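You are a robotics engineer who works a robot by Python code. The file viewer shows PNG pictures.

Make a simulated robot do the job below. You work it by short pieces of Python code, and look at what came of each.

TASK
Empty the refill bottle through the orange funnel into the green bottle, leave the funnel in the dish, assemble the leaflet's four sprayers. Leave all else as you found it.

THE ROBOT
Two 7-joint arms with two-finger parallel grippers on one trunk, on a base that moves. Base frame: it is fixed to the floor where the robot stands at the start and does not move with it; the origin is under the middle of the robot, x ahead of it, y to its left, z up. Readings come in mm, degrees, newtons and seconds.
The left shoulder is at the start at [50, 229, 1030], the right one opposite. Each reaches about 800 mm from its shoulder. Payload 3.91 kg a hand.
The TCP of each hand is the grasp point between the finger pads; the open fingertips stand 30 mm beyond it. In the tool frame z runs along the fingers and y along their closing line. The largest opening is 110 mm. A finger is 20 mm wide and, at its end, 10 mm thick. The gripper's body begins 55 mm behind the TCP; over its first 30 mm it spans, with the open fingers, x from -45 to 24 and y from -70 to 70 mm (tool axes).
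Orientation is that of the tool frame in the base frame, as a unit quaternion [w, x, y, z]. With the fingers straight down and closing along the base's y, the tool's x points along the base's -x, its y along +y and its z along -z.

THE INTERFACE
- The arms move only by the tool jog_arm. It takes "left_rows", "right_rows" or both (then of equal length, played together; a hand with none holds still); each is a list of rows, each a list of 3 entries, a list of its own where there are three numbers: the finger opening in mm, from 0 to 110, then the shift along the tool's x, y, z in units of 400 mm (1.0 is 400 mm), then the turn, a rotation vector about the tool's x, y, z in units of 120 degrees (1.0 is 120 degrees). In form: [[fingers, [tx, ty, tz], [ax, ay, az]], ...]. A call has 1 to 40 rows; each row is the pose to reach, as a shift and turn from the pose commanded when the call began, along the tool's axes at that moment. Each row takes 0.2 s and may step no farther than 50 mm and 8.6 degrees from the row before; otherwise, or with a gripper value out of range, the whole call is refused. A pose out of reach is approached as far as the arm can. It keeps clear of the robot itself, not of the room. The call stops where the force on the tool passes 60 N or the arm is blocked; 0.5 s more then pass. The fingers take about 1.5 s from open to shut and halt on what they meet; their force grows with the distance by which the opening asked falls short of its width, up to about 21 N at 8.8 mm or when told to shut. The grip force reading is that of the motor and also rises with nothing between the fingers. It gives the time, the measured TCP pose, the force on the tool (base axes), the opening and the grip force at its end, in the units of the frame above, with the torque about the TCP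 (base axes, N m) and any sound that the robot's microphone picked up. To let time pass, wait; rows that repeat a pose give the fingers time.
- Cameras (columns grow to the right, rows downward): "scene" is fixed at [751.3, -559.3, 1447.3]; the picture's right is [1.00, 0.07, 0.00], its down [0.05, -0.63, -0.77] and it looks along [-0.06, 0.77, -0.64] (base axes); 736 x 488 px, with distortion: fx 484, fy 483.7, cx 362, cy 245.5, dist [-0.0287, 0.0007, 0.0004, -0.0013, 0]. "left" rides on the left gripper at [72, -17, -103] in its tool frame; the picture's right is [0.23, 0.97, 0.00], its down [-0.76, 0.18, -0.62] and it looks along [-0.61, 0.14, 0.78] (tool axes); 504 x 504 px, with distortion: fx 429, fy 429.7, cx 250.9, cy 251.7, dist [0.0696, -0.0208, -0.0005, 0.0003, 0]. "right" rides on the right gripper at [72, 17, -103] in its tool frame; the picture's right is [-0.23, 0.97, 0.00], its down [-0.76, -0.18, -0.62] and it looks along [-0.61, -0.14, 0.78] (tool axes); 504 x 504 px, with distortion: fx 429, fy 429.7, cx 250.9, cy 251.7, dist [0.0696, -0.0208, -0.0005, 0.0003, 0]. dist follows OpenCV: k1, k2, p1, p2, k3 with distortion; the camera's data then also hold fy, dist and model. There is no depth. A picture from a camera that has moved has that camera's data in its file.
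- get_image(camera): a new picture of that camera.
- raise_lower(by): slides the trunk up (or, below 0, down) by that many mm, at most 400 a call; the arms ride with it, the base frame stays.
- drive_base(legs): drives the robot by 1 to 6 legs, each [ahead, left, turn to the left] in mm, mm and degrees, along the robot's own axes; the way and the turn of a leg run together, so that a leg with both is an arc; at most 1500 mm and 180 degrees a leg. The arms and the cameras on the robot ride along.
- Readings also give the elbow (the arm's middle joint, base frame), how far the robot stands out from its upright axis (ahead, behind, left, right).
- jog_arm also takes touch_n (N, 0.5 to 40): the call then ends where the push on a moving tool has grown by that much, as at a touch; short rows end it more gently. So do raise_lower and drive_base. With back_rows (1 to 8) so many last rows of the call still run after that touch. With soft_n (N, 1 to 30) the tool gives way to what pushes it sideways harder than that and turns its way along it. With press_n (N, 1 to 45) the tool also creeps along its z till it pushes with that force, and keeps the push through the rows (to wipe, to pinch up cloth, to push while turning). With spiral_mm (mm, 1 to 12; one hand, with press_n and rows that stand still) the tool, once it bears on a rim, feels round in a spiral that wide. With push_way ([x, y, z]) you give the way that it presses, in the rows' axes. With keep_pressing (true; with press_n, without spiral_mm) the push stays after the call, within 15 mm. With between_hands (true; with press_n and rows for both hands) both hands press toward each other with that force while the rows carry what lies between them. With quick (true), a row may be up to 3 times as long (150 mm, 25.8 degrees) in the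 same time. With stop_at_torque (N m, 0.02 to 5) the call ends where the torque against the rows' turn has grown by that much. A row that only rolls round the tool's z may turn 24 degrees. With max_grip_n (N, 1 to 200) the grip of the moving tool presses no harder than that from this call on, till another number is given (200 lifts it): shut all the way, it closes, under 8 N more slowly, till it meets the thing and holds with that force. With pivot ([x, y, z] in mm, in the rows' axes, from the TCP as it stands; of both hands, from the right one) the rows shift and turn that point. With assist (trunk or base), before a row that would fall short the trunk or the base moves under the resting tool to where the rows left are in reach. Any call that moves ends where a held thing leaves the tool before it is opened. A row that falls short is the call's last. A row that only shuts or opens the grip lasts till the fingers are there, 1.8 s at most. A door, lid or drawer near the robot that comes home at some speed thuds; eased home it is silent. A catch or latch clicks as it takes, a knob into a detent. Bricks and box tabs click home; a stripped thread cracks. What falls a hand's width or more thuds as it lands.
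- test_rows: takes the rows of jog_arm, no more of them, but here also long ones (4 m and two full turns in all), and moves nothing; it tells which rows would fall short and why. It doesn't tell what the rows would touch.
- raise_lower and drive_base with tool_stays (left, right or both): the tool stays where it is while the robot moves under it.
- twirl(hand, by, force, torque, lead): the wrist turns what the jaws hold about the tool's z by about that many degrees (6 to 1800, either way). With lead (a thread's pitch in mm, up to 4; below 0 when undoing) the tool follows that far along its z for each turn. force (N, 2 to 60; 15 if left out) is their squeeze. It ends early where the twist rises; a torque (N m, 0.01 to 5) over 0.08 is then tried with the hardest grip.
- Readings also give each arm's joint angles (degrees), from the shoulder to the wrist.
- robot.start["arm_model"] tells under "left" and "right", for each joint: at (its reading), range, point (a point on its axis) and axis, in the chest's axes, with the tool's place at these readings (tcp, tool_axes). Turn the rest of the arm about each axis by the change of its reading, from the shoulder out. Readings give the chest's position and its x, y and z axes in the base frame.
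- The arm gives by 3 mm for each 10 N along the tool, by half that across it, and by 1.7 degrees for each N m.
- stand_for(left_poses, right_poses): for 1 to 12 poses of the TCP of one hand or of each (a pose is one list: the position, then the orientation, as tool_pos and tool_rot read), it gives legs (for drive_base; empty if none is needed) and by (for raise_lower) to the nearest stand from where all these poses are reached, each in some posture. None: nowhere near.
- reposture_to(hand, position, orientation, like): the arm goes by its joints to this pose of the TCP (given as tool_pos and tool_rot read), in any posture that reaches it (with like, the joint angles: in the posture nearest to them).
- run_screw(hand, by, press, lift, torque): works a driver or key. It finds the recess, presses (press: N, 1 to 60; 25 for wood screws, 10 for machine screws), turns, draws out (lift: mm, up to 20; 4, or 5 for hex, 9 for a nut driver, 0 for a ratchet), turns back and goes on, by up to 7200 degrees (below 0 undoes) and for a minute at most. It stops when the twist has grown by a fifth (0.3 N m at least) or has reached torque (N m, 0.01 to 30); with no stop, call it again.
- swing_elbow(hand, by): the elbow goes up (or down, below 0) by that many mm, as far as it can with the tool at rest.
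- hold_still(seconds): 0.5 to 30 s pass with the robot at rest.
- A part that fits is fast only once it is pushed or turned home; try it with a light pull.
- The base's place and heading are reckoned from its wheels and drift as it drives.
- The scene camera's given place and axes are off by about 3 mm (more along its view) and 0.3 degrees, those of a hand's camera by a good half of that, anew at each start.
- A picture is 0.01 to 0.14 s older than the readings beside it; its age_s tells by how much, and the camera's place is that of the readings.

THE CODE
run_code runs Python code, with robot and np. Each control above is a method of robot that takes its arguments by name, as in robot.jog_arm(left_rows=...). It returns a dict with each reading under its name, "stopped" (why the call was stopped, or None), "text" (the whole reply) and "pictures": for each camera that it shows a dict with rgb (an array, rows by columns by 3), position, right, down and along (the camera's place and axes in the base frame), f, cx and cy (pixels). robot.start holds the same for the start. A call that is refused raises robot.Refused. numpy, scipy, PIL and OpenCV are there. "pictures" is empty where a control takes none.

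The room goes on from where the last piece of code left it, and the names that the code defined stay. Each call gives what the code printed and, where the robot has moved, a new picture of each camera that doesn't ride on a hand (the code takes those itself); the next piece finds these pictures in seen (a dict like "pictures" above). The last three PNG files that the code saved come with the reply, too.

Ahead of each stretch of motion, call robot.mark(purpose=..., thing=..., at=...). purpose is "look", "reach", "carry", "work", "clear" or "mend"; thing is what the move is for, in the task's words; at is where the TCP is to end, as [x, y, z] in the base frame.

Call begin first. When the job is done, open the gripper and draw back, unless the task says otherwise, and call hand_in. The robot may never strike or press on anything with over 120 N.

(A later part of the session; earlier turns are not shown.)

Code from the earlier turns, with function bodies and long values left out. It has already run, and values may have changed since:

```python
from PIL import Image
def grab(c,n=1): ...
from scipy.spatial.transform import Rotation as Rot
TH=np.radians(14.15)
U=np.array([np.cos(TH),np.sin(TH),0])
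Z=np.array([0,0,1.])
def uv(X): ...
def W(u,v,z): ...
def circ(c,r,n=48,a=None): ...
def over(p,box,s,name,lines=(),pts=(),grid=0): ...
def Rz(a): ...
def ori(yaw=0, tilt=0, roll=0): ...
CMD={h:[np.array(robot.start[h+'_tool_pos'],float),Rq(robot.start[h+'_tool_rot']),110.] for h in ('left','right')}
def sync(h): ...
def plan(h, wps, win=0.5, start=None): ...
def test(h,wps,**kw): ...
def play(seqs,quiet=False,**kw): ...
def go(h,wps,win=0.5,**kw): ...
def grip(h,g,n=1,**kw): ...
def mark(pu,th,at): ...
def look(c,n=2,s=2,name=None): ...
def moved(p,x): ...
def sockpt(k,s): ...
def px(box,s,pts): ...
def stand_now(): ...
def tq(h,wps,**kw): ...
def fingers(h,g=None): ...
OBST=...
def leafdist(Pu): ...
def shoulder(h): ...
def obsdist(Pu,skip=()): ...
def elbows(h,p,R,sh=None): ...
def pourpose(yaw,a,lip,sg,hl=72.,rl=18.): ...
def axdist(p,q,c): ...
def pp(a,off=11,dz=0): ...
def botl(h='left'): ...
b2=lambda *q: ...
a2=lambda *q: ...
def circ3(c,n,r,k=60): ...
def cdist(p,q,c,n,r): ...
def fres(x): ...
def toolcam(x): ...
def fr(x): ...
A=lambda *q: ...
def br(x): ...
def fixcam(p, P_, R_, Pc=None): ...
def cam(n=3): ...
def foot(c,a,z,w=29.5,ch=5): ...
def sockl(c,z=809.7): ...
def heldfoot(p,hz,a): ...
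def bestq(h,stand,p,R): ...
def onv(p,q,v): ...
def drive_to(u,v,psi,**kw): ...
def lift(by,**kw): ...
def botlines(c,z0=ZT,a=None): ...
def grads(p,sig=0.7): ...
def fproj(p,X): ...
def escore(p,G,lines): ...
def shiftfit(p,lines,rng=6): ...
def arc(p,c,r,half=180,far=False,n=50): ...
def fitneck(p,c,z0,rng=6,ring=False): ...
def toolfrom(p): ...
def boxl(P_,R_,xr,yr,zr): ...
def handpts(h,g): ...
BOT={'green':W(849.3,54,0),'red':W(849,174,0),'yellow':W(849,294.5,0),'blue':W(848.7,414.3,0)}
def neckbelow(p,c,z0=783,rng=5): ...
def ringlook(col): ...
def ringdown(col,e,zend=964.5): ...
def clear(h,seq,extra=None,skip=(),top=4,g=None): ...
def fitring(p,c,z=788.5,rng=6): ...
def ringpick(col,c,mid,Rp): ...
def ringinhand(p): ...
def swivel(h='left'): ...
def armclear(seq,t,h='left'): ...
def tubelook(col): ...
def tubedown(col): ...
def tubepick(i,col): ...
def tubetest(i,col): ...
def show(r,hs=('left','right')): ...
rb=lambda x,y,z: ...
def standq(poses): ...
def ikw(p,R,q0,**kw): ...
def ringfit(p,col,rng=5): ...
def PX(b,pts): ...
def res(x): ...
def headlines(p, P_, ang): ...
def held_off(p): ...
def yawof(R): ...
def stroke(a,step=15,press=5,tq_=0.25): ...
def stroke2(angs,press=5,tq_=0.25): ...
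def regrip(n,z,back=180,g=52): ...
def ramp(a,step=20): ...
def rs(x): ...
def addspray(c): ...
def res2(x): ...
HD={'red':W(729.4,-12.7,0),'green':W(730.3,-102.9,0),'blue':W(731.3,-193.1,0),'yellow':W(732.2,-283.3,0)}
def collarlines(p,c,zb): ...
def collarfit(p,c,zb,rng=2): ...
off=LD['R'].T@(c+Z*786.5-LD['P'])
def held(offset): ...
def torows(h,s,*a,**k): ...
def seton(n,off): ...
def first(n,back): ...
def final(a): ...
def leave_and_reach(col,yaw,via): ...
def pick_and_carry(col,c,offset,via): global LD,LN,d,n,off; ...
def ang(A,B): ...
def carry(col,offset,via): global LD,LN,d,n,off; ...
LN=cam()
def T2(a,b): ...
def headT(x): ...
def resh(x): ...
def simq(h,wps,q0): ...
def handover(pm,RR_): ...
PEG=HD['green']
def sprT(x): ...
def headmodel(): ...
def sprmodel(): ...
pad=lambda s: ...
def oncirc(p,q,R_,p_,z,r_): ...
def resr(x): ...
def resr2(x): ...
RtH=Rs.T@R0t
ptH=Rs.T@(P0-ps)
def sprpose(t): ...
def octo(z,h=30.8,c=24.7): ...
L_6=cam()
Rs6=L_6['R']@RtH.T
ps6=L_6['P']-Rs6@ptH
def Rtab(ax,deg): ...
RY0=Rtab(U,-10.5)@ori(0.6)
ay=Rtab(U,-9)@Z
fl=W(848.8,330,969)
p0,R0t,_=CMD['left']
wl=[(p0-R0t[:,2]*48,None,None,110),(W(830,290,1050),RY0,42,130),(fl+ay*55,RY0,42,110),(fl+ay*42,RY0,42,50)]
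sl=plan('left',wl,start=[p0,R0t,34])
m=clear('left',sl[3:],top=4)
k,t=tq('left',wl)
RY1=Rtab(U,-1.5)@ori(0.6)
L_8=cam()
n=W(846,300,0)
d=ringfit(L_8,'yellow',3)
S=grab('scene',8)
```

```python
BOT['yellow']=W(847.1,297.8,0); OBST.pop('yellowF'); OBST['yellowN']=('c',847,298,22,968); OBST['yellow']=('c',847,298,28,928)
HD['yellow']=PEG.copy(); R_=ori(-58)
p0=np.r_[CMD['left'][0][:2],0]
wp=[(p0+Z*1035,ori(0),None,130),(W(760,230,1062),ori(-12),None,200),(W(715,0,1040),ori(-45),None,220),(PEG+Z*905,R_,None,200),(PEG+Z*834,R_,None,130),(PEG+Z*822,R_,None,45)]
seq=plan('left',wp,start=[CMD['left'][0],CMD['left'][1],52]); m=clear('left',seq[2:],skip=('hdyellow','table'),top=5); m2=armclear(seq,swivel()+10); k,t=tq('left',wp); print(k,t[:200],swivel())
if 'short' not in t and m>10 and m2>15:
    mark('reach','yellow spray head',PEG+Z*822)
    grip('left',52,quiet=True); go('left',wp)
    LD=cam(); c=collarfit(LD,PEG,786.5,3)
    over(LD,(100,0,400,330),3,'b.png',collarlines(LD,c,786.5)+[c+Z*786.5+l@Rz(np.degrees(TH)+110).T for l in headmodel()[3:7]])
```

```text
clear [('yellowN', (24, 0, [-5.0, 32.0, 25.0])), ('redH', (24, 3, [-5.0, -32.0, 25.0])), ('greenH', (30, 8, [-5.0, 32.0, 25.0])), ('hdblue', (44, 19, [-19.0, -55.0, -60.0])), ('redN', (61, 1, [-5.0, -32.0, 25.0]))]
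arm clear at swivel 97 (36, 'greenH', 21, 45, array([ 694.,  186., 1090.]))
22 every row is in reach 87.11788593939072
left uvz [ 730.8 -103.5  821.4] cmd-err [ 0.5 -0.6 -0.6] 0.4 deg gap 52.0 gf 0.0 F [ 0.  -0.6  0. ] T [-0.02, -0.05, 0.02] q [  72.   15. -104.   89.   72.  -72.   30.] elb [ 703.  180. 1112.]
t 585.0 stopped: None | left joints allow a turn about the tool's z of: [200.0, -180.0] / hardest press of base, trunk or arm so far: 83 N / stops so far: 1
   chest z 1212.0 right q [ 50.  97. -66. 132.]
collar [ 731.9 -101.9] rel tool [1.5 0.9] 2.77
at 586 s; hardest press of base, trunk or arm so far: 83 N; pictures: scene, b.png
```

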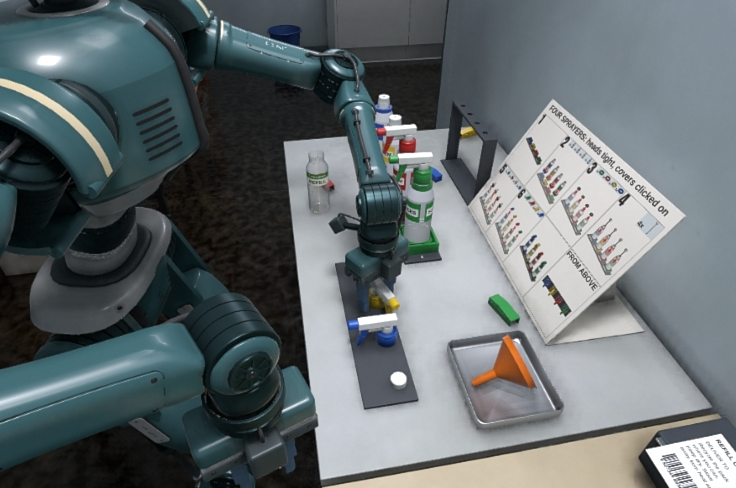

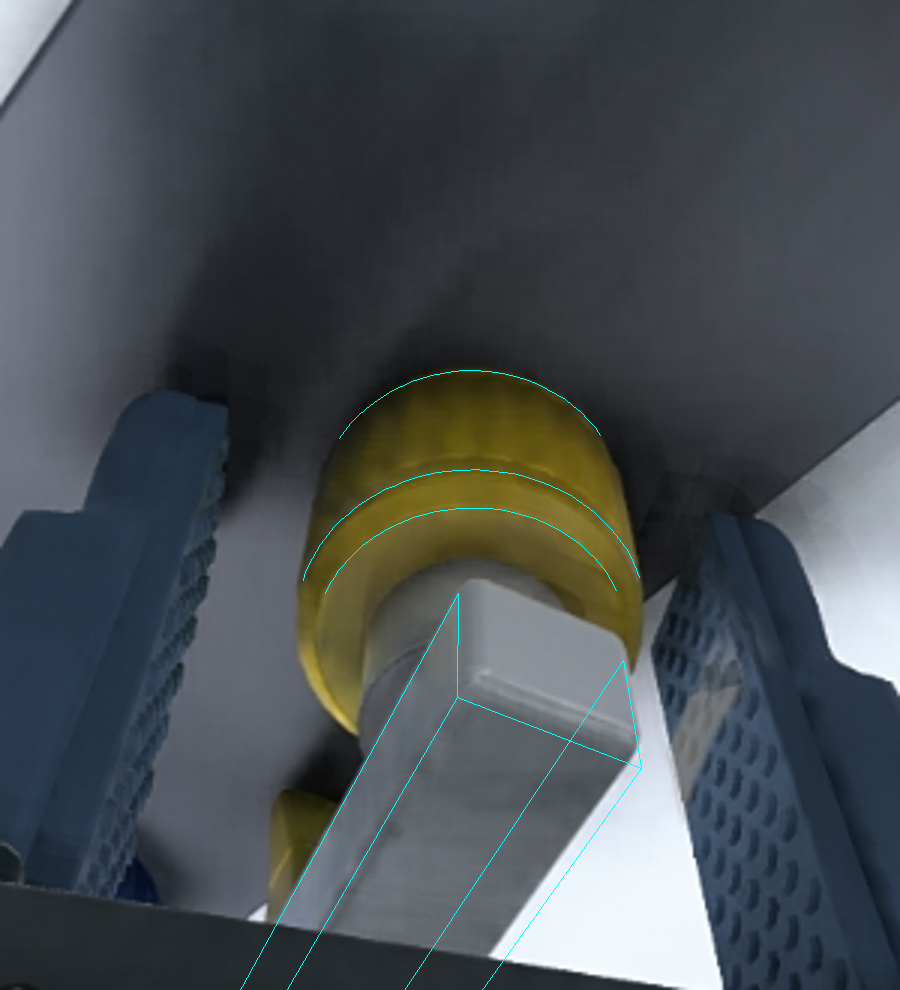

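```python
def lifthead(col):
    global LD,off,LU
    grip('left',0)
    LD=cam(); c=collarfit(LD,LD['P'],786.5); off=LD['R'].T@(c+Z*786.5-LD['P']); print('collar bottom in tool',off.round(1))
    c0=np.r_[CMD['left'][0][:2],0]; mark('carry',col+' spray head',BOT[col]+Z*1035)
    go('left',[(c0+Z*845,None,None,60),(c0+Z*895,None,None,130)],win=0.3)
    LU=cam(); c=collarfit(LU,LU['P'],LU['P'][2]-off[2],3)
    a=LD['rgb'][100:330,170:330]; b=LU['rgb'][100:330,170:330]
    Image.fromarray(np.hstack([a,b])).resize((1280,920),Image.LANCZOS).save('a.png')
lifthead('yellow')
```

```text
left uvz [ 730.7 -103.6  821.8] cmd-err [ 0.4 -0.7 -0.2] 0.4 deg gap 33.9 gf 20.7 F [-0.2  0.7  0.1] T [0.0, 0.01, -0.01] q [  72.   15. -104.   89.   72.  -72.   30.] elb [ 703.  181. 1111.]
t 589.5 stopped: None | left joints allow a turn about the tool's z of: [200.0, -180.0] / hardest press of base, trunk or arm so far: 83 N / stops so far: 1
   chest z 1212.0 right q [ 50.  97. -66. 132.]
collar [ 730.6 -102.8] rel tool [ 0.2 -0. ] 2.87
collar bottom in tool [-0.1  0.4 35.3]
left uvz [ 730.  -102.8  894.4] cmd-err [-0.3  0.1 -0.6] 0.4 deg gap 33.9 gf 21.1 F [-0.2 -0.4 -0.3] T [-0.03, -0.02, -0.01] q [  79.   18. -100.   97.   78.  -78.   33.] elb [ 711.  193. 1149.]
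t 591.5 stopped: None | left joints allow a turn about the tool's z of: [200.0, -140.0] / hardest press of base, trunk or arm so far: 83 N / stops so far: 1
   chest z 1211.6 right q [ 50.  97. -65. 132.]
collar [ 729.9 -102.5] rel tool [ 0.1 -0. ] 4.08
at 592 s; hardest press of base, trunk or arm so far: 83 N; pictures: scene, a.png
```

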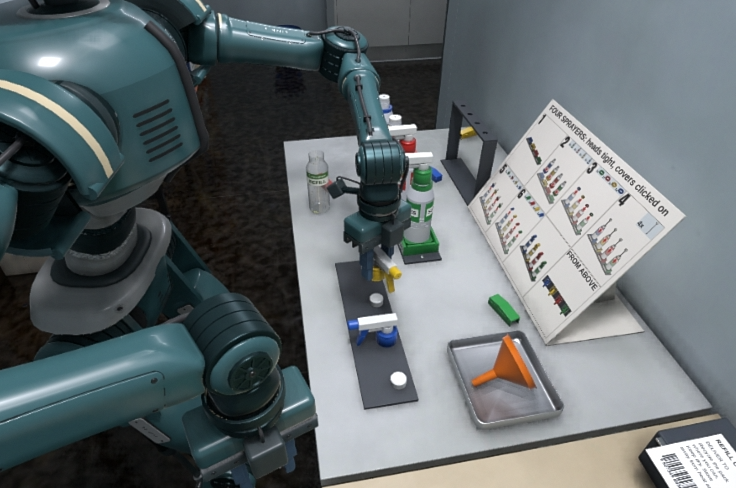

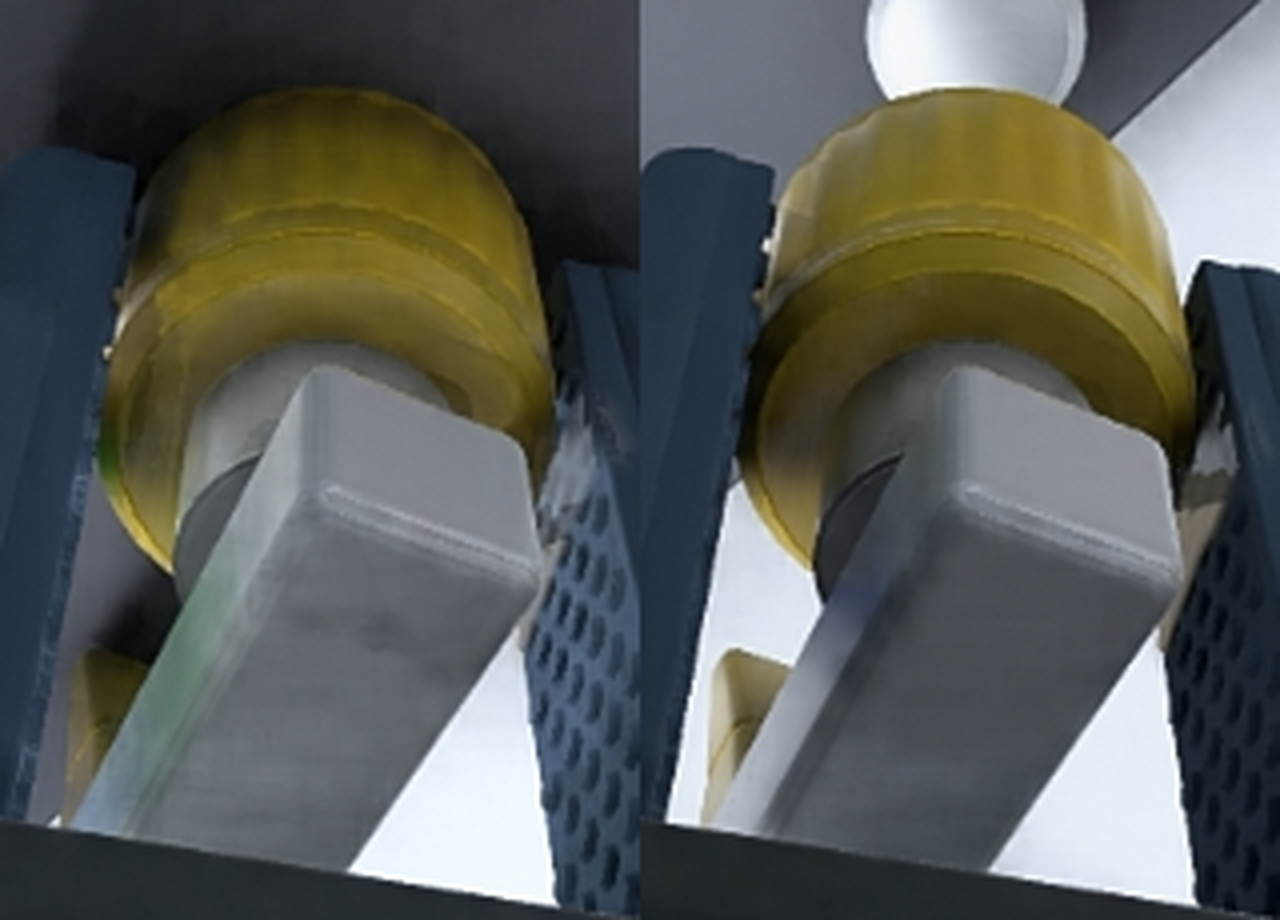

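```python
def carry2(col,offset,via):
    global n,d,LN
    n=BOT[col]; y0=yawof(CMD['left'][1]); y0=y0-360 if y0>60 else y0; y1=13+offset
    wp=[(W(*v[:3]),ori(y0+(y1-y0)*v[3]),None,190) for v in via]+[(n+Z*1075,ori(y1),None,150),(n+Z*1035,ori(y1),None,90)]
    seq=plan('left',wp); m=clear('left',seq,held(offset),skip=('hd'+col,'table'),top=5); k,t=tq('left',wp); print(k,t[:200])
    if 'short' in t or m<25: return False
    play({'left':seq})
    LN=cam(); d,s=shiftfit(LN,[arc(LN,n+Z*941.5,21.5,80,n=60),arc(LN,n+Z*941.5,15.2,70,n=50),arc(LN,n+Z*932,21.5,70,n=50),arc(LN,n+Z*967.5,13.7,60,n=40)],3); print(uv(d),s,uv(LN['P']),uv(n+d))
    over(LN,(100,0,400,330),3,'b.png',collarlines(LN,LN['P']+LN['R']@off,LN['P'][2]-off[2])+[circ(n+d+Z*941.5,21.5),circ(n+d+Z*967.5,13.7),circ(n+d+Z*932,21.5),circ(n+d+Z*941.5,15.2)]); return True
OBST.pop('hdyellow',None)
print(carry2('yellow',13.5,[(705,-85,1010,.1),(680,30,1095,.4),(700,255,1100,.85)]))
```

```text
clear [('yellowN', (32, 22, [0.0, 0.0, 17.0])), ('hdblue', (38, 0, [-53.0, -13.0, 24.0])), ('redH', (70, 12, [-53.0, -13.0, 24.0])), ('yellow', (72, 22, [0.0, 0.0, 17.0])), ('greenH', (73, 9, [-53.0, -13.0, 24.0]))]
23 every row is in reach
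left uvz [ 846.9  298.8 1033.2] cmd-err [-0.2  1.  -1.8] 0.5 deg gap 33.9 gf 21.0 F [-0.   0.3  0. ] T [0.0, -0.03, 0.01] q [ 90.  71. -88.  90.  90. -92.  56.] elb [ 577.  430. 1214.]
t 600.1 stopped: None | left joints allow a turn about the tool's z of: [220.0, -110.0] / hardest press of base, trunk or arm so far: 83 N / stops so far: 1
   chest z 1212.7 right q [ 48.  97. -64. 132.]
[ 0.4 -1.   0. ] 6.453095659185141 [ 847.5  298.6 1033.8] [847.5 296.8   0. ]
True
at 601 s; hardest press of base, trunk or arm so far: 83 N; pictures: scene, b.png
```

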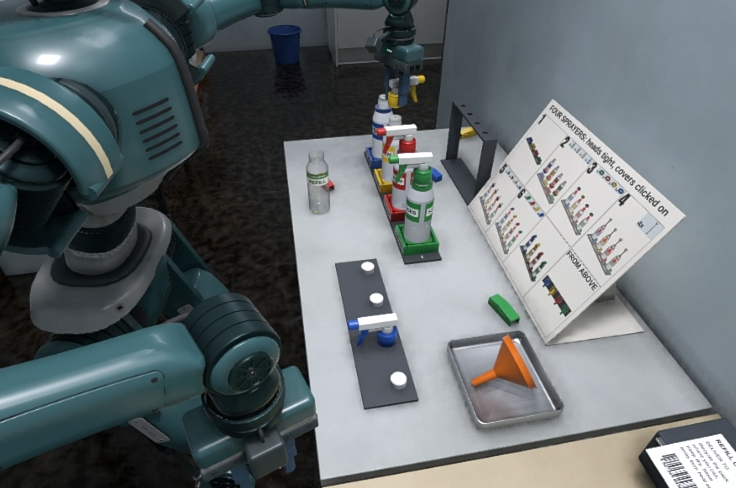

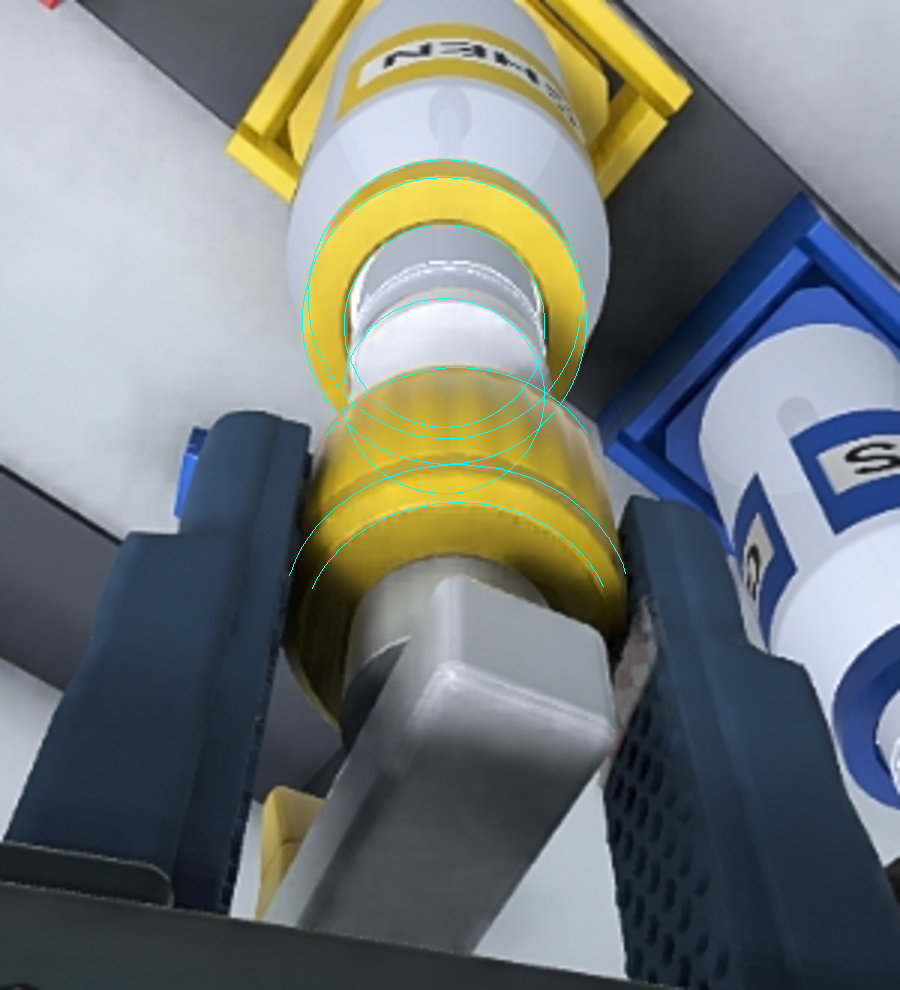

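```python
BOT['yellow']=n=n+d+W(0,.3,0)
mark('work','yellow spray head',n+Z*980)
z=seton(n,off)
if z<987.5: a=first(n,336); print(a)
```

```text
left uvz [848.2 296.4 985.5] cmd-err [ 0.7 -0.2  7.5] 0.6 deg gap 33.9 gf 21.4 F [-0.5 -0.4  0.8] T [-0.05, 0.0, 0.01] q [ 84.  70. -89.  90.  88. -86.  56.] elb [ 578.  431. 1202.]
t 604.0 stopped: stopped in row 7 (left hand): the force on the tool changed by as much as was asked; the commanded pose now lies on the row's line, as far along as the tool got | left joints allow a turn about the tool's z of: [220.0, -110.0] / hardest press of base, trunk or arm so far: 83 N / stops so far: 1 / stopped in row 7 (left hand): the force on the tool changed by as much as was asked; the commanded pose now lies on the row's line, as far along as the tool got
   chest z 1212.7 right q [ 48.  97. -64. 132.]
left uvz [847.3 297.4 982.5] cmd-err [0. 0. 0.] 0.0 deg gap 33.8 gf 20.7 F [-1.6  0.8  2.8] T [0.26, 0.1, 0.08] q [  77.   70.  -80.   90.   85.  -88. -168.] elb [ 578.  428. 1189.]
t 606.9 stopped: None | left joints allow a turn about the tool's z of: [0.0, -340.0] / hardest press of base, trunk or arm so far: 83 N / stops so far: 1
   chest z 1212.7 right q [ 48.  97. -64. 132.]
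q7 change -223  yaw 26.2 -> 162.8  dz -3.0
left uvz [848.2 294.6 984. ] cmd-err [ 0.7 -2.5  0.1] 0.6 deg gap 52.5 gf 0.0 F [ 0.3 -0.5  0.8] T [0.0, 0.02, 0.0] q [ 74.  70. -76.  90.  84. -89. 168.] elb [ 582.  425. 1181.]
t 612.7 stopped: None | left joints allow a turn about the tool's z of: [340.0, 0.0] / hardest press of base, trunk or arm so far: 83 N / stops so far: 1
   chest z 1214.9 right q [ 48.  97. -64. 132.]
collar [846.7 298.3] rel tool [-1.5  2.2] 4.22
223.5
at 613 s; hardest press of base, trunk or arm so far: 83 N; pictures: scene, b.png
```

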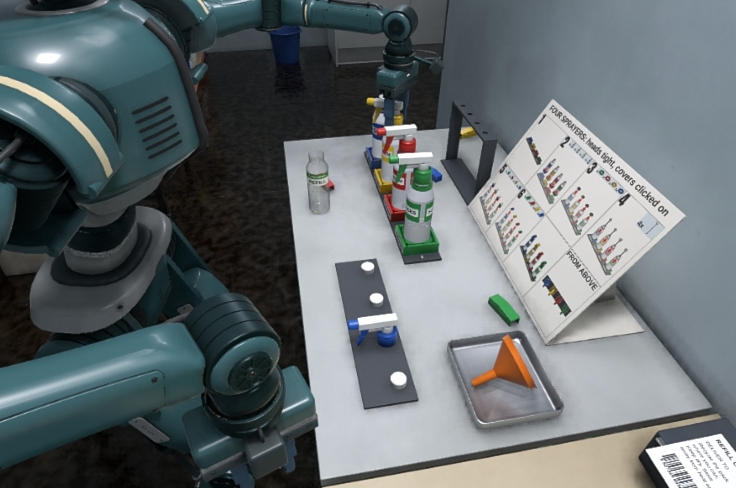

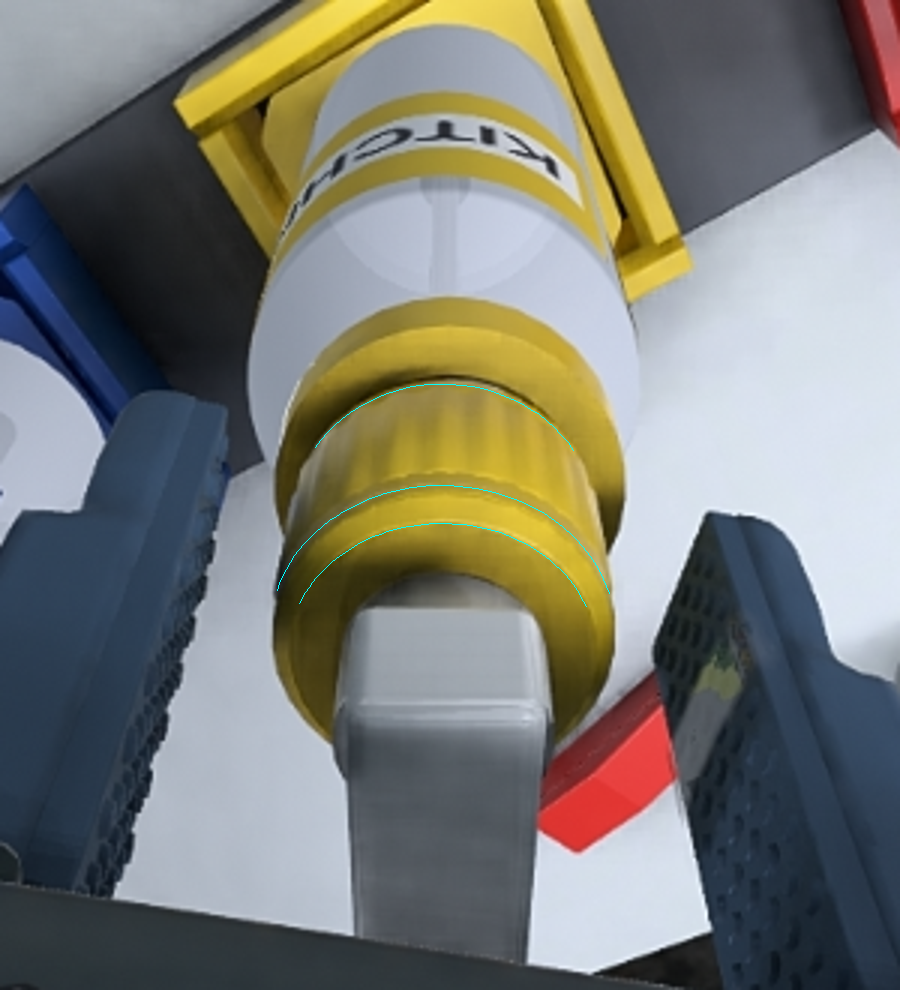

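```python
go('left',[(CMD['left'][0]+W(-1.2,2.2,-.5),None,None,20)],win=0.1,quiet=True)
r=final(a)
```

```text
left uvz [846.7 298.1 979.4] cmd-err [0. 0. 0.] 0.0 deg gap 34.3 gf 20.8 F [-0.2  0.3  0.1] T [-0.05, 0.01, -0.01] q [  68.   70.  -69.   90.   82.  -90. -163.] elb [ 577.  424. 1173.]
t 623.9 stopped: stopped in row 26 (left hand): the torque grew by the amount asked; the commanded pose is now the measured one | left joints allow a turn about the tool's z of: [0.0, -330.0] / hardest press of base, trunk or arm so far: 83 N / stops so far: 1 / stopped in row 26 (left hand): the torque grew by the amount asked; the commanded pose is now the measured one
   chest z 1214.9 right q [ 48.  97. -64. 132.]
q7 change -331  yaw 138.9 -> 167.7  dz -2.5
at 624 s; hardest press of base, trunk or arm so far: 83 N; pictures: scene, b.png
```

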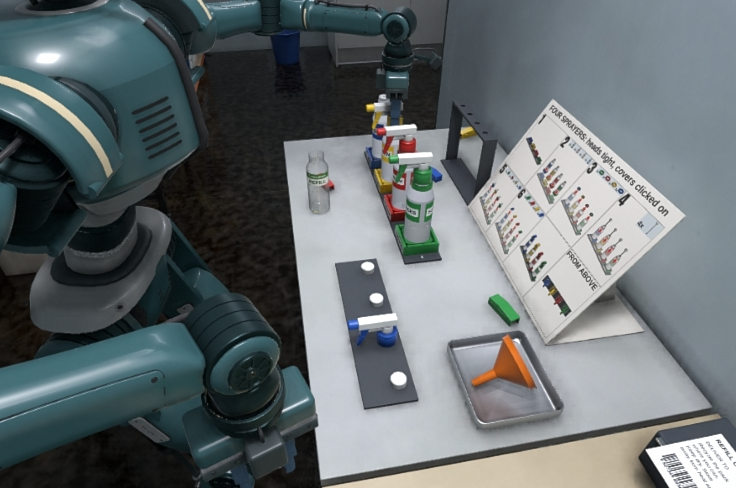

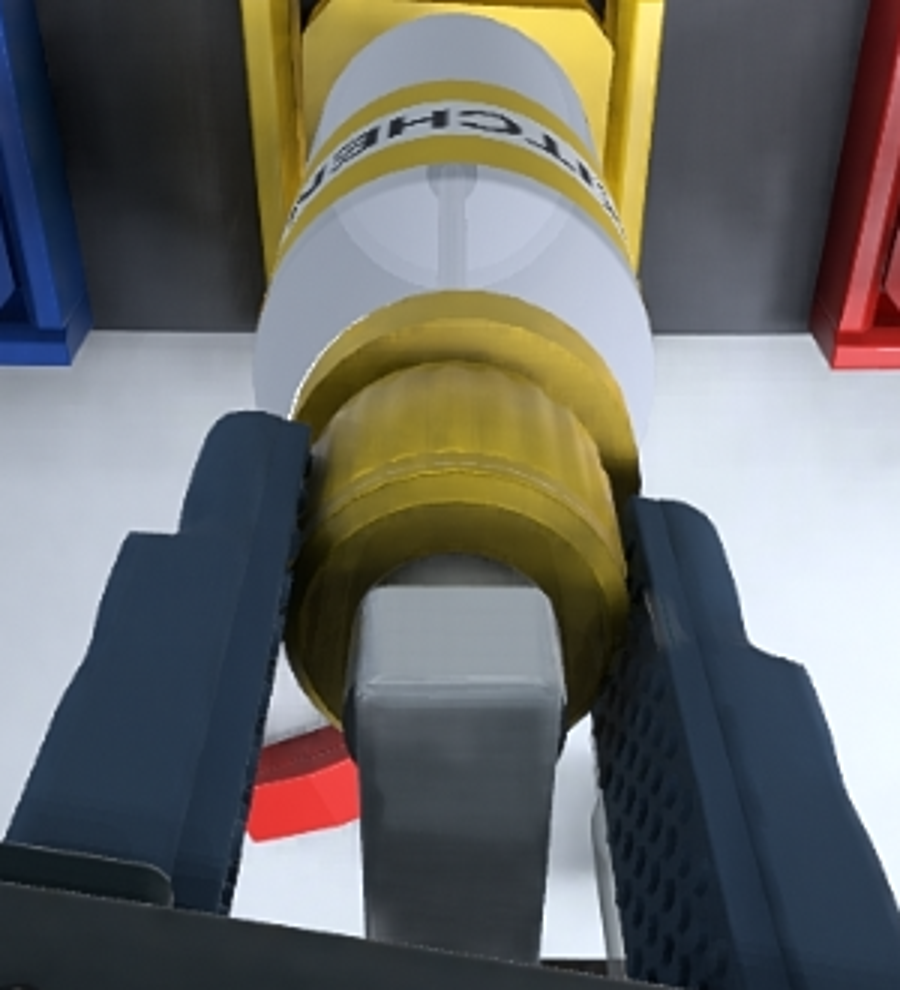

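```python
addspray('yellow')
for c in ('green','red','yellow'): OBST[c+'H']=OBST[c+'H'][:5]+(1006,)
wp=leave_and_reach('blue',-160,[(740,200,1070,.3),(715,-130,1010,.95)])
seq=plan('left',wp,start=[CMD['left'][0],CMD['left'][1],52]); m=clear('left',seq[3:],skip=('hdblue','table'),top=5); m2=armclear(seq,swivel()+10); k,t=tq('left',wp); print(k,t[:200],swivel())
if 'short' not in t and m>10 and m2>15:
    mark('reach','blue spray head',HD['blue']+Z*822)
    grip('left',52,quiet=True); go('left',wp)
    LD=cam(); c=collarfit(LD,HD['blue'],786.5)
    over(LD,(100,0,400,330),3,'b.png',collarlines(LD,c,786.5)+[c+Z*786.5+l@Rz(np.degrees(TH)+.6).T for l in headmodel()[3:7]])
```

```text
clear [('yellowH', (20, 0, [5.0, -32.0, 25.0])), ('redH', (35, 3, [5.0, 32.0, 25.0])), ('greenH', (41, 6, [5.0, 32.0, 25.0])), ('dish', (49, 20, [19.0, 55.0, -60.0])), ('yellowN', (54, 0, [5.0, -32.0, 25.0]))]
arm clear at swivel 105 (57, 'greenH', 22, 68, array([ 678.,   97., 1074.]))
24 every row is in reach 95.26400325231198
left uvz [ 732.5 -192.7  822.8] cmd-err [1.2 0.4 0.8] 0.3 deg gap 52.3 gf 0.0 F [-0.4 -0.2 -0.1] T [-0.02, 0.0, 0.01] q [ 63.  -1. -91.  70.  64. -80. -76.] elb [ 677.   93. 1070.]
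t 633.6 stopped: None | left joints allow a turn about the tool's z of: [100.0, -280.0] / hardest press of base, trunk or arm so far: 83 N / stops so far: 1
   chest z 1214.8 right q [ 48.  97. -64. 132.]
collar [ 731.3 -191.8] rel tool [-1.2  0.7] 3.03
at 634 s; hardest press of base, trunk or arm so far: 83 N; pictures: scene, b.png
```

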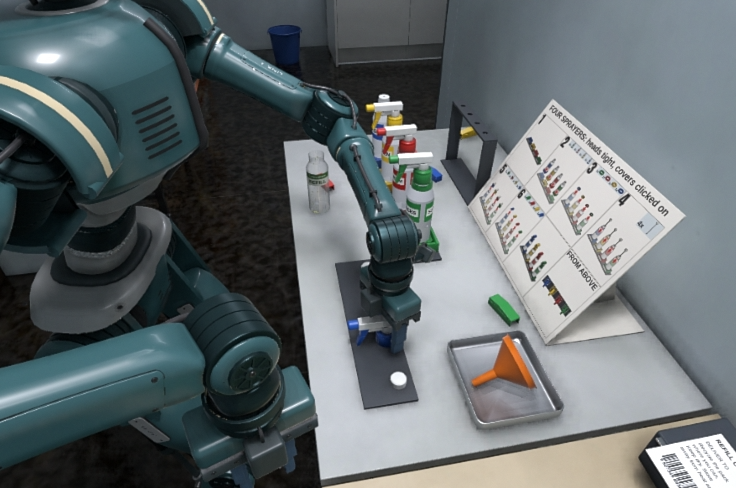

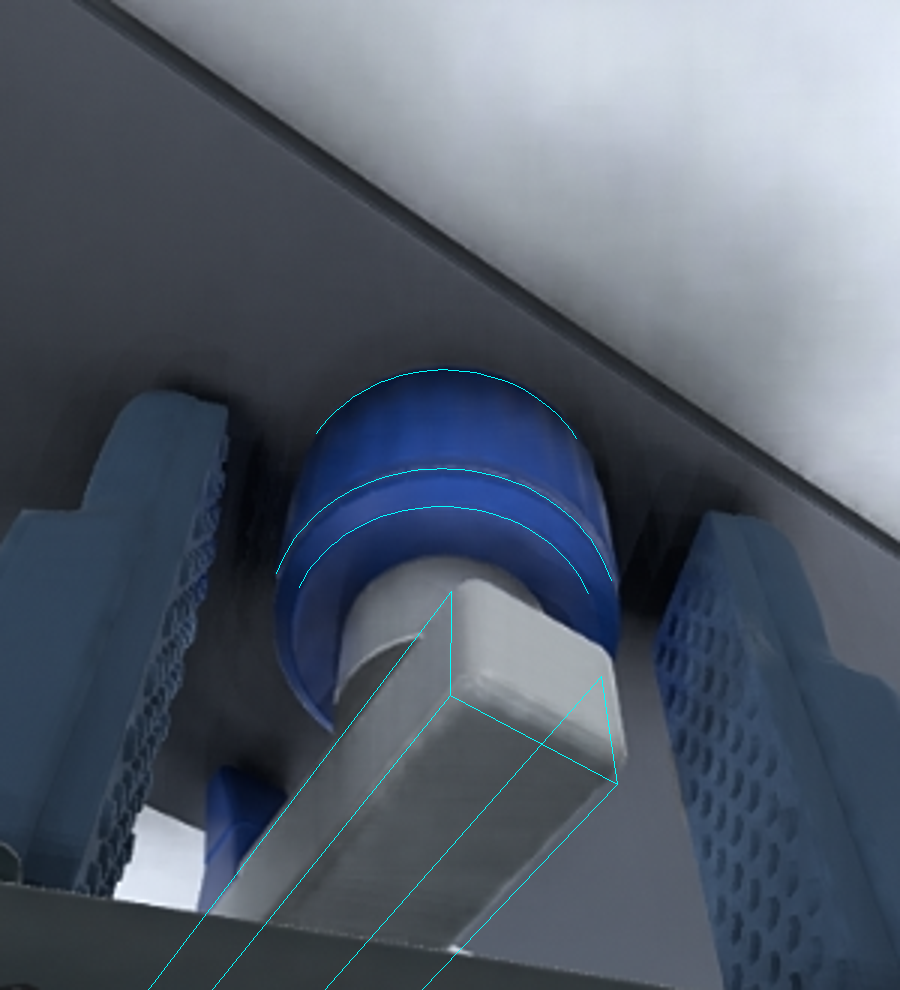

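```python
BOT['blue']=W(845.0,419.3,0)
lifthead('blue')
```

```text
left uvz [ 732.5 -193.   823.1] cmd-err [1.2 0.1 1.1] 0.3 deg gap 34.6 gf 21.1 F [-0.1 -0.2 -0.7] T [-0.02, -0.02, -0.02] q [ 63.  -1. -91.  70.  64. -80. -76.] elb [ 677.   95. 1070.]
t 638.0 stopped: None | left joints allow a turn about the tool's z of: [100.0, -280.0] / hardest press of base, trunk or arm so far: 83 N / stops so far: 1
   chest z 1214.8 right q [ 48.  97. -64. 132.]
collar [ 732.1 -192.9] rel tool [-0.5 -0.3] 3.15
collar bottom in tool [-0.5  0.3 35.9]
left uvz [ 732.6 -192.1  895.8] cmd-err [1.3 1.  0.8] 0.3 deg gap 34.6 gf 20.7 F [-0.   0.6 -1.2] T [0.03, 0.01, -0.02] q [ 68.   1. -86.  78.  68. -89. -73.] elb [ 693.  104. 1104.]
t 640.1 stopped: None | left joints allow a turn about the tool's z of: [100.0, -280.0] / hardest press of base, trunk or arm so far: 83 N / stops so far: 1
   chest z 1214.8 right q [ 48.  97. -64. 132.]
collar [ 732.1 -192.3] rel tool [-0.6 -0.2] 3.97
at 641 s; hardest press of base, trunk or arm so far: 83 N; pictures: scene, a.png
```

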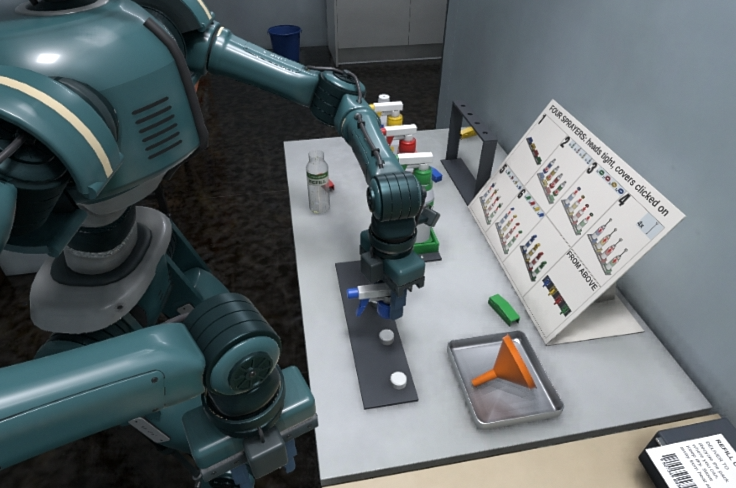

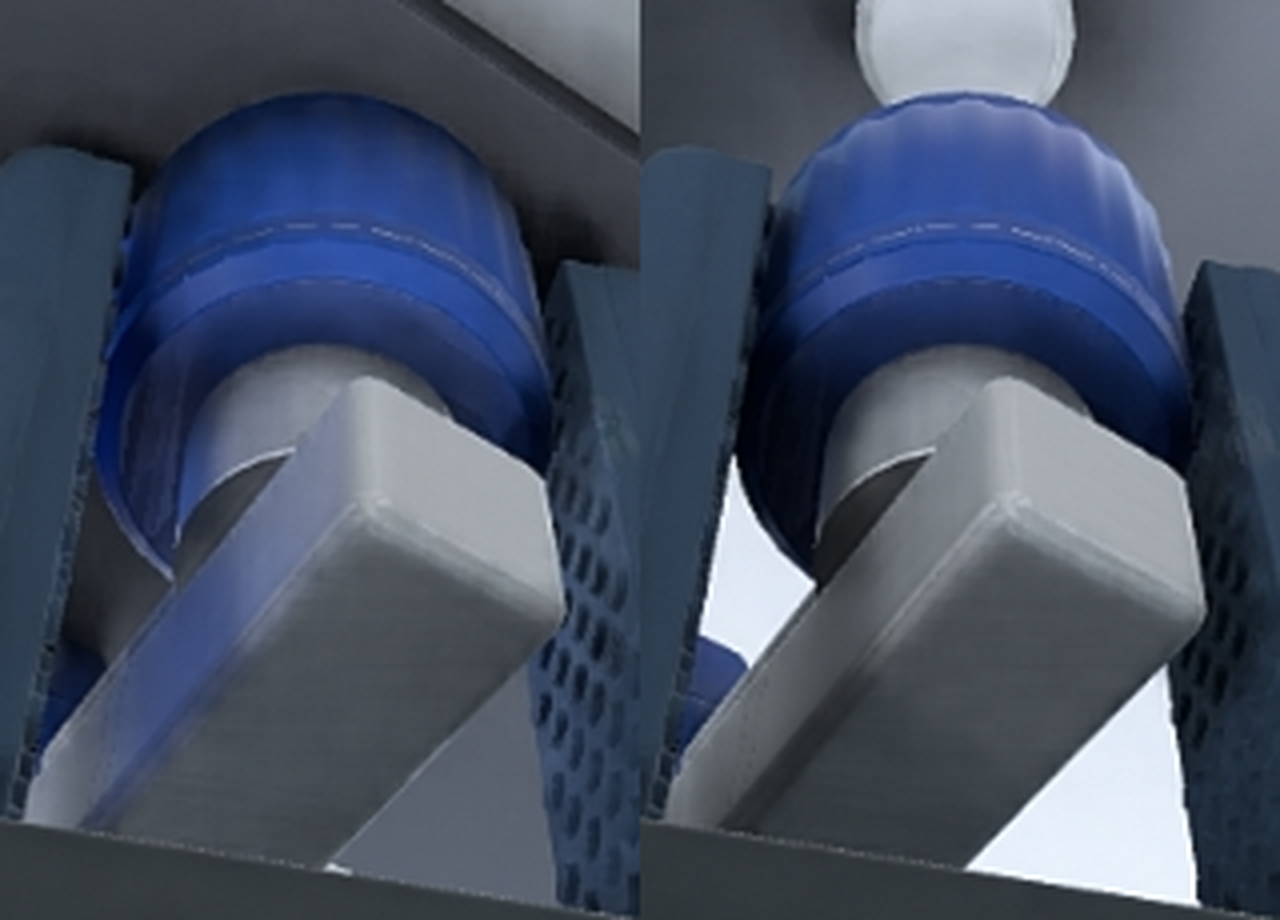

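```python
print(carry2('blue',28,[(715,-165,1015,.12),(700,-30,1110,.35),(715,150,1118,.6),(785,345,1115,.9)]))
```

```text
clear [('blueF', (32, 31, [0.0, 0.0, 17.0])), ('blueN', (58, 31, [0.0, 0.0, 17.0])), ('yellowH', (75, 22, [0.0, 0.0, 17.0])), ('blue', (80, 31, [0.0, 0.0, 17.0])), ('redH', (82, 19, [-49.0, -26.0, 24.0]))]
32 every row is in reach
left uvz [ 844.2  420.8 1036.3] cmd-err [-0.8  1.5  1.3] 0.3 deg gap 34.6 gf 20.6 F [0.8 0.1 0.3] T [0.04, -0.04, 0.04] q [ 82.  78. -78.  77.  88. -93.  50.] elb [ 544.  447. 1211.]
t 650.5 stopped: None | left joints allow a turn about the tool's z of: [220.0, -120.0] / hardest press of base, trunk or arm so far: 83 N / stops so far: 1
   chest z 1218.1 right q [ 49.  96. -65. 132.]
[ 0.5 -0.4  0. ] 6.658773010290597 [ 844.8  420.3 1034.9] [845.5 418.9   0. ]
True
at 651 s; hardest press of base, trunk or arm so far: 83 N; pictures: scene, b.png
```

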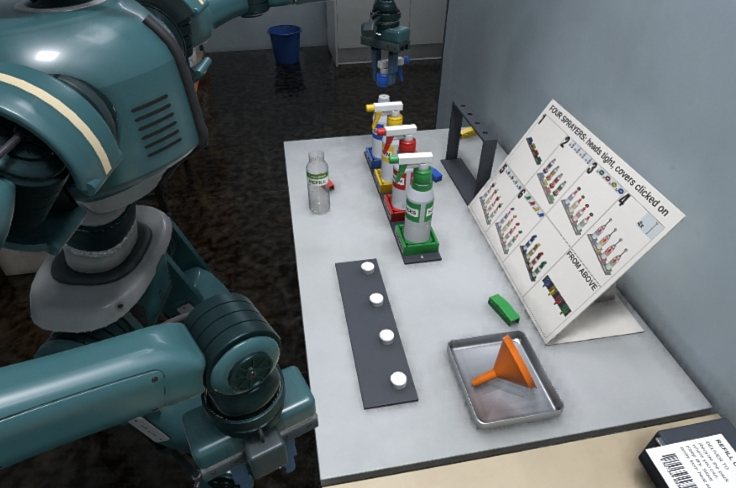

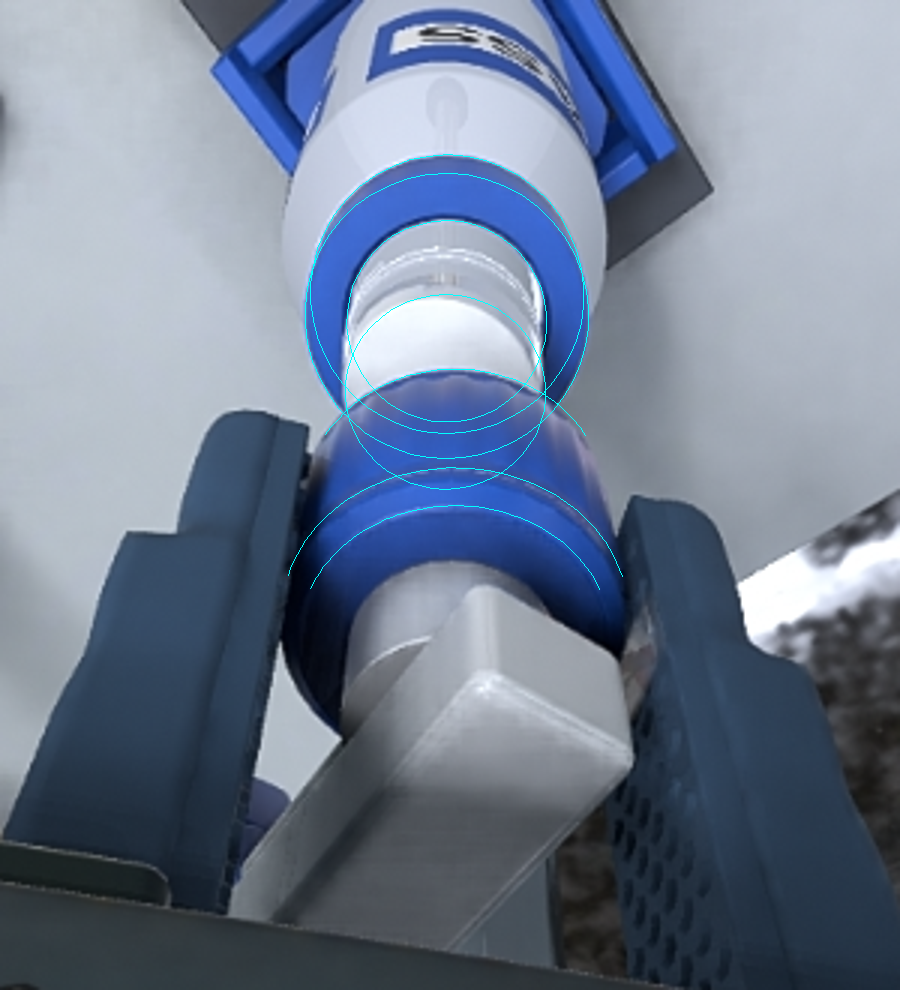

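```python
BOT['blue']=n=n+d
mark('work','blue spray head',n+Z*980)
z=seton(n,off)
if z<988: a=first(n,337); print(a)
```

```text
left uvz [845.5 418.9 984.4] cmd-err [0.2 0.6 6.4] 0.3 deg gap 34.6 gf 21.3 F [0.5 1.1 1.5] T [-0.02, -0.01, 0.02] q [ 76.  77. -80.  76.  88. -86.  50.] elb [ 547.  447. 1198.]
t 654.5 stopped: stopped in row 7 (left hand): the force on the tool changed by as much as was asked; the commanded pose now lies on the row's line, as far along as the tool got | left joints allow a turn about the tool's z of: [220.0, -120.0] / hardest press of base, trunk or arm so far: 83 N / stops so far: 1 / stopped in row 7 (left hand): the force on the tool changed by as much as was asked; the commanded pose now lies on the row's line, as far along as the tool got
   chest z 1218.0 right q [ 49.  96. -65. 132.]
left uvz [845.9 419.8 982.4] cmd-err [0. 0. 0.] 0.0 deg gap 34.6 gf 20.5 F [ 0.3 -0.2  3.6] T [0.02, 0.05, 0.03] q [  69.   76.  -71.   76.   86.  -87. -168.] elb [ 546.  445. 1191.]
t 657.2 stopped: None | left joints allow a turn about the tool's z of: [0.0, -340.0] / hardest press of base, trunk or arm so far: 83 N / stops so far: 1
   chest z 1218.1 right q [ 49.  96. -65. 132.]
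q7 change -218  yaw 41.2 -> -177.2  dz -2.0
left uvz [844.6 419.5 983.9] cmd-err [-0.9  0.6 -0.1] 0.3 deg gap 51.6 gf 0.0 F [-0.2  0.6 -0.6] T [0.02, 0.01, 0.03] q [ 63.  76. -64.  76.  84. -89. 169.] elb [ 547.  441. 1184.]
t 663.4 stopped: None | left joints allow a turn about the tool's z of: [340.0, 0.0] / hardest press of base, trunk or arm so far: 83 N / stops so far: 1
   chest z 1216.5 right q [ 49.  96. -65. 132.]
collar [845.4 419.2] rel tool [-0.1  0.2] 3.98
218.0
at 664 s; hardest press of base, trunk or arm so far: 83 N; pictures: scene, b.png
```

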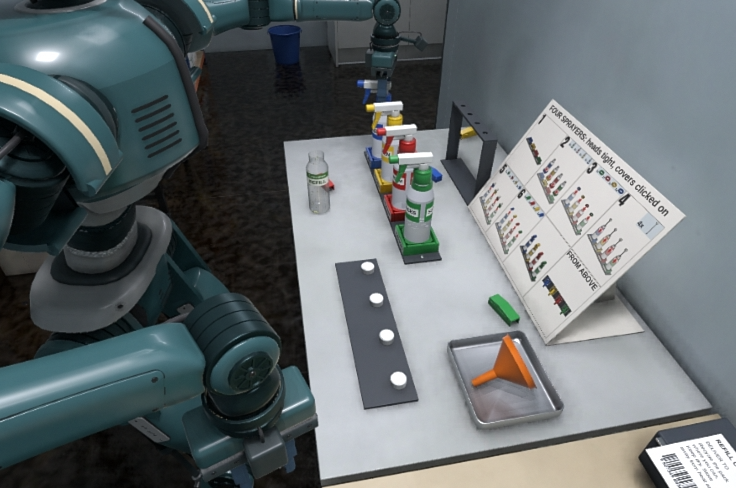

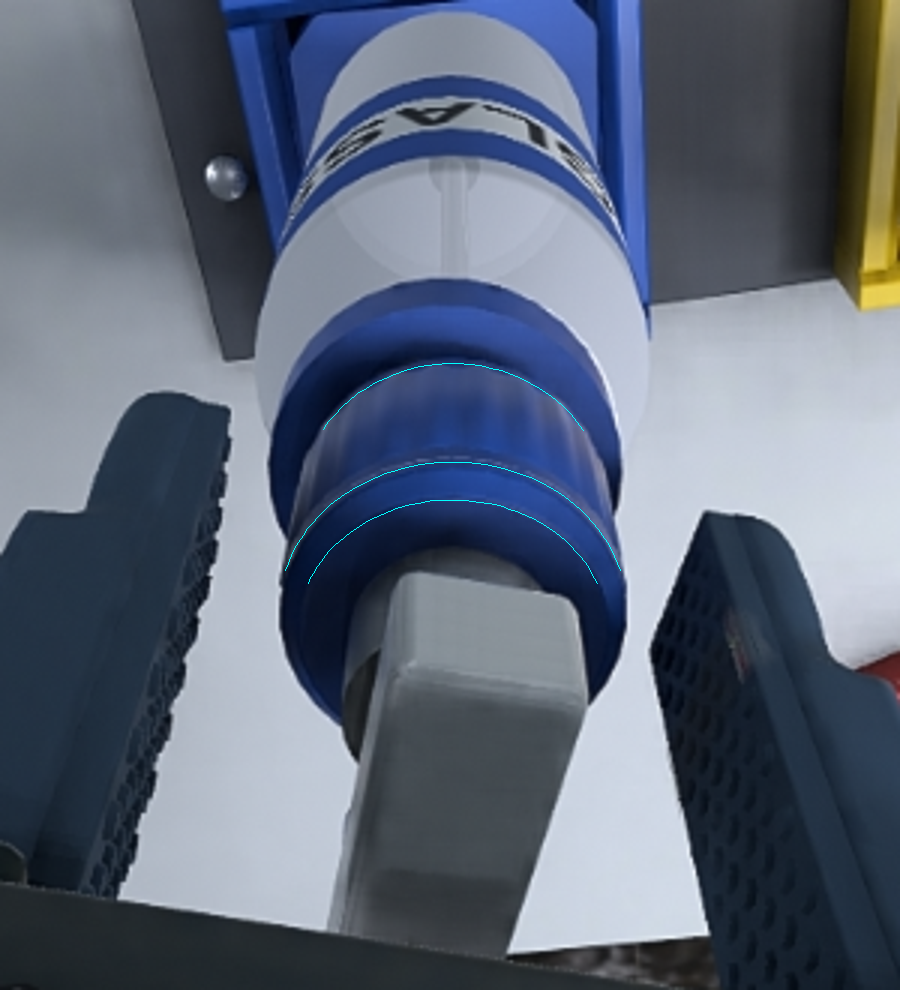

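```python
r=final(a)
```

```text
left uvz [844.6 418.6 980.5] cmd-err [0. 0. 0.] 0.0 deg gap 34.9 gf 21.0 F [ 1.1 -0.2 -0.4] T [0.0, -0.01, 0.0] q [  58.   75.  -57.   76.   82.  -90. -167.] elb [ 545.  442. 1175.]
t 673.6 stopped: stopped in row 25 (left hand): the torque grew by the amount asked; the commanded pose is now the measured one | left joints allow a turn about the tool's z of: [0.0, -340.0] / hardest press of base, trunk or arm so far: 83 N / stops so far: 1 / stopped in row 25 (left hand): the torque grew by the amount asked; the commanded pose is now the measured one
   chest z 1216.5 right q [ 49.  96. -65. 132.]
q7 change -335  yaw 159.9 -> -175.1  dz -3.5
at 674 s; hardest press of base, trunk or arm so far: 83 N; pictures: scene, b.png
```

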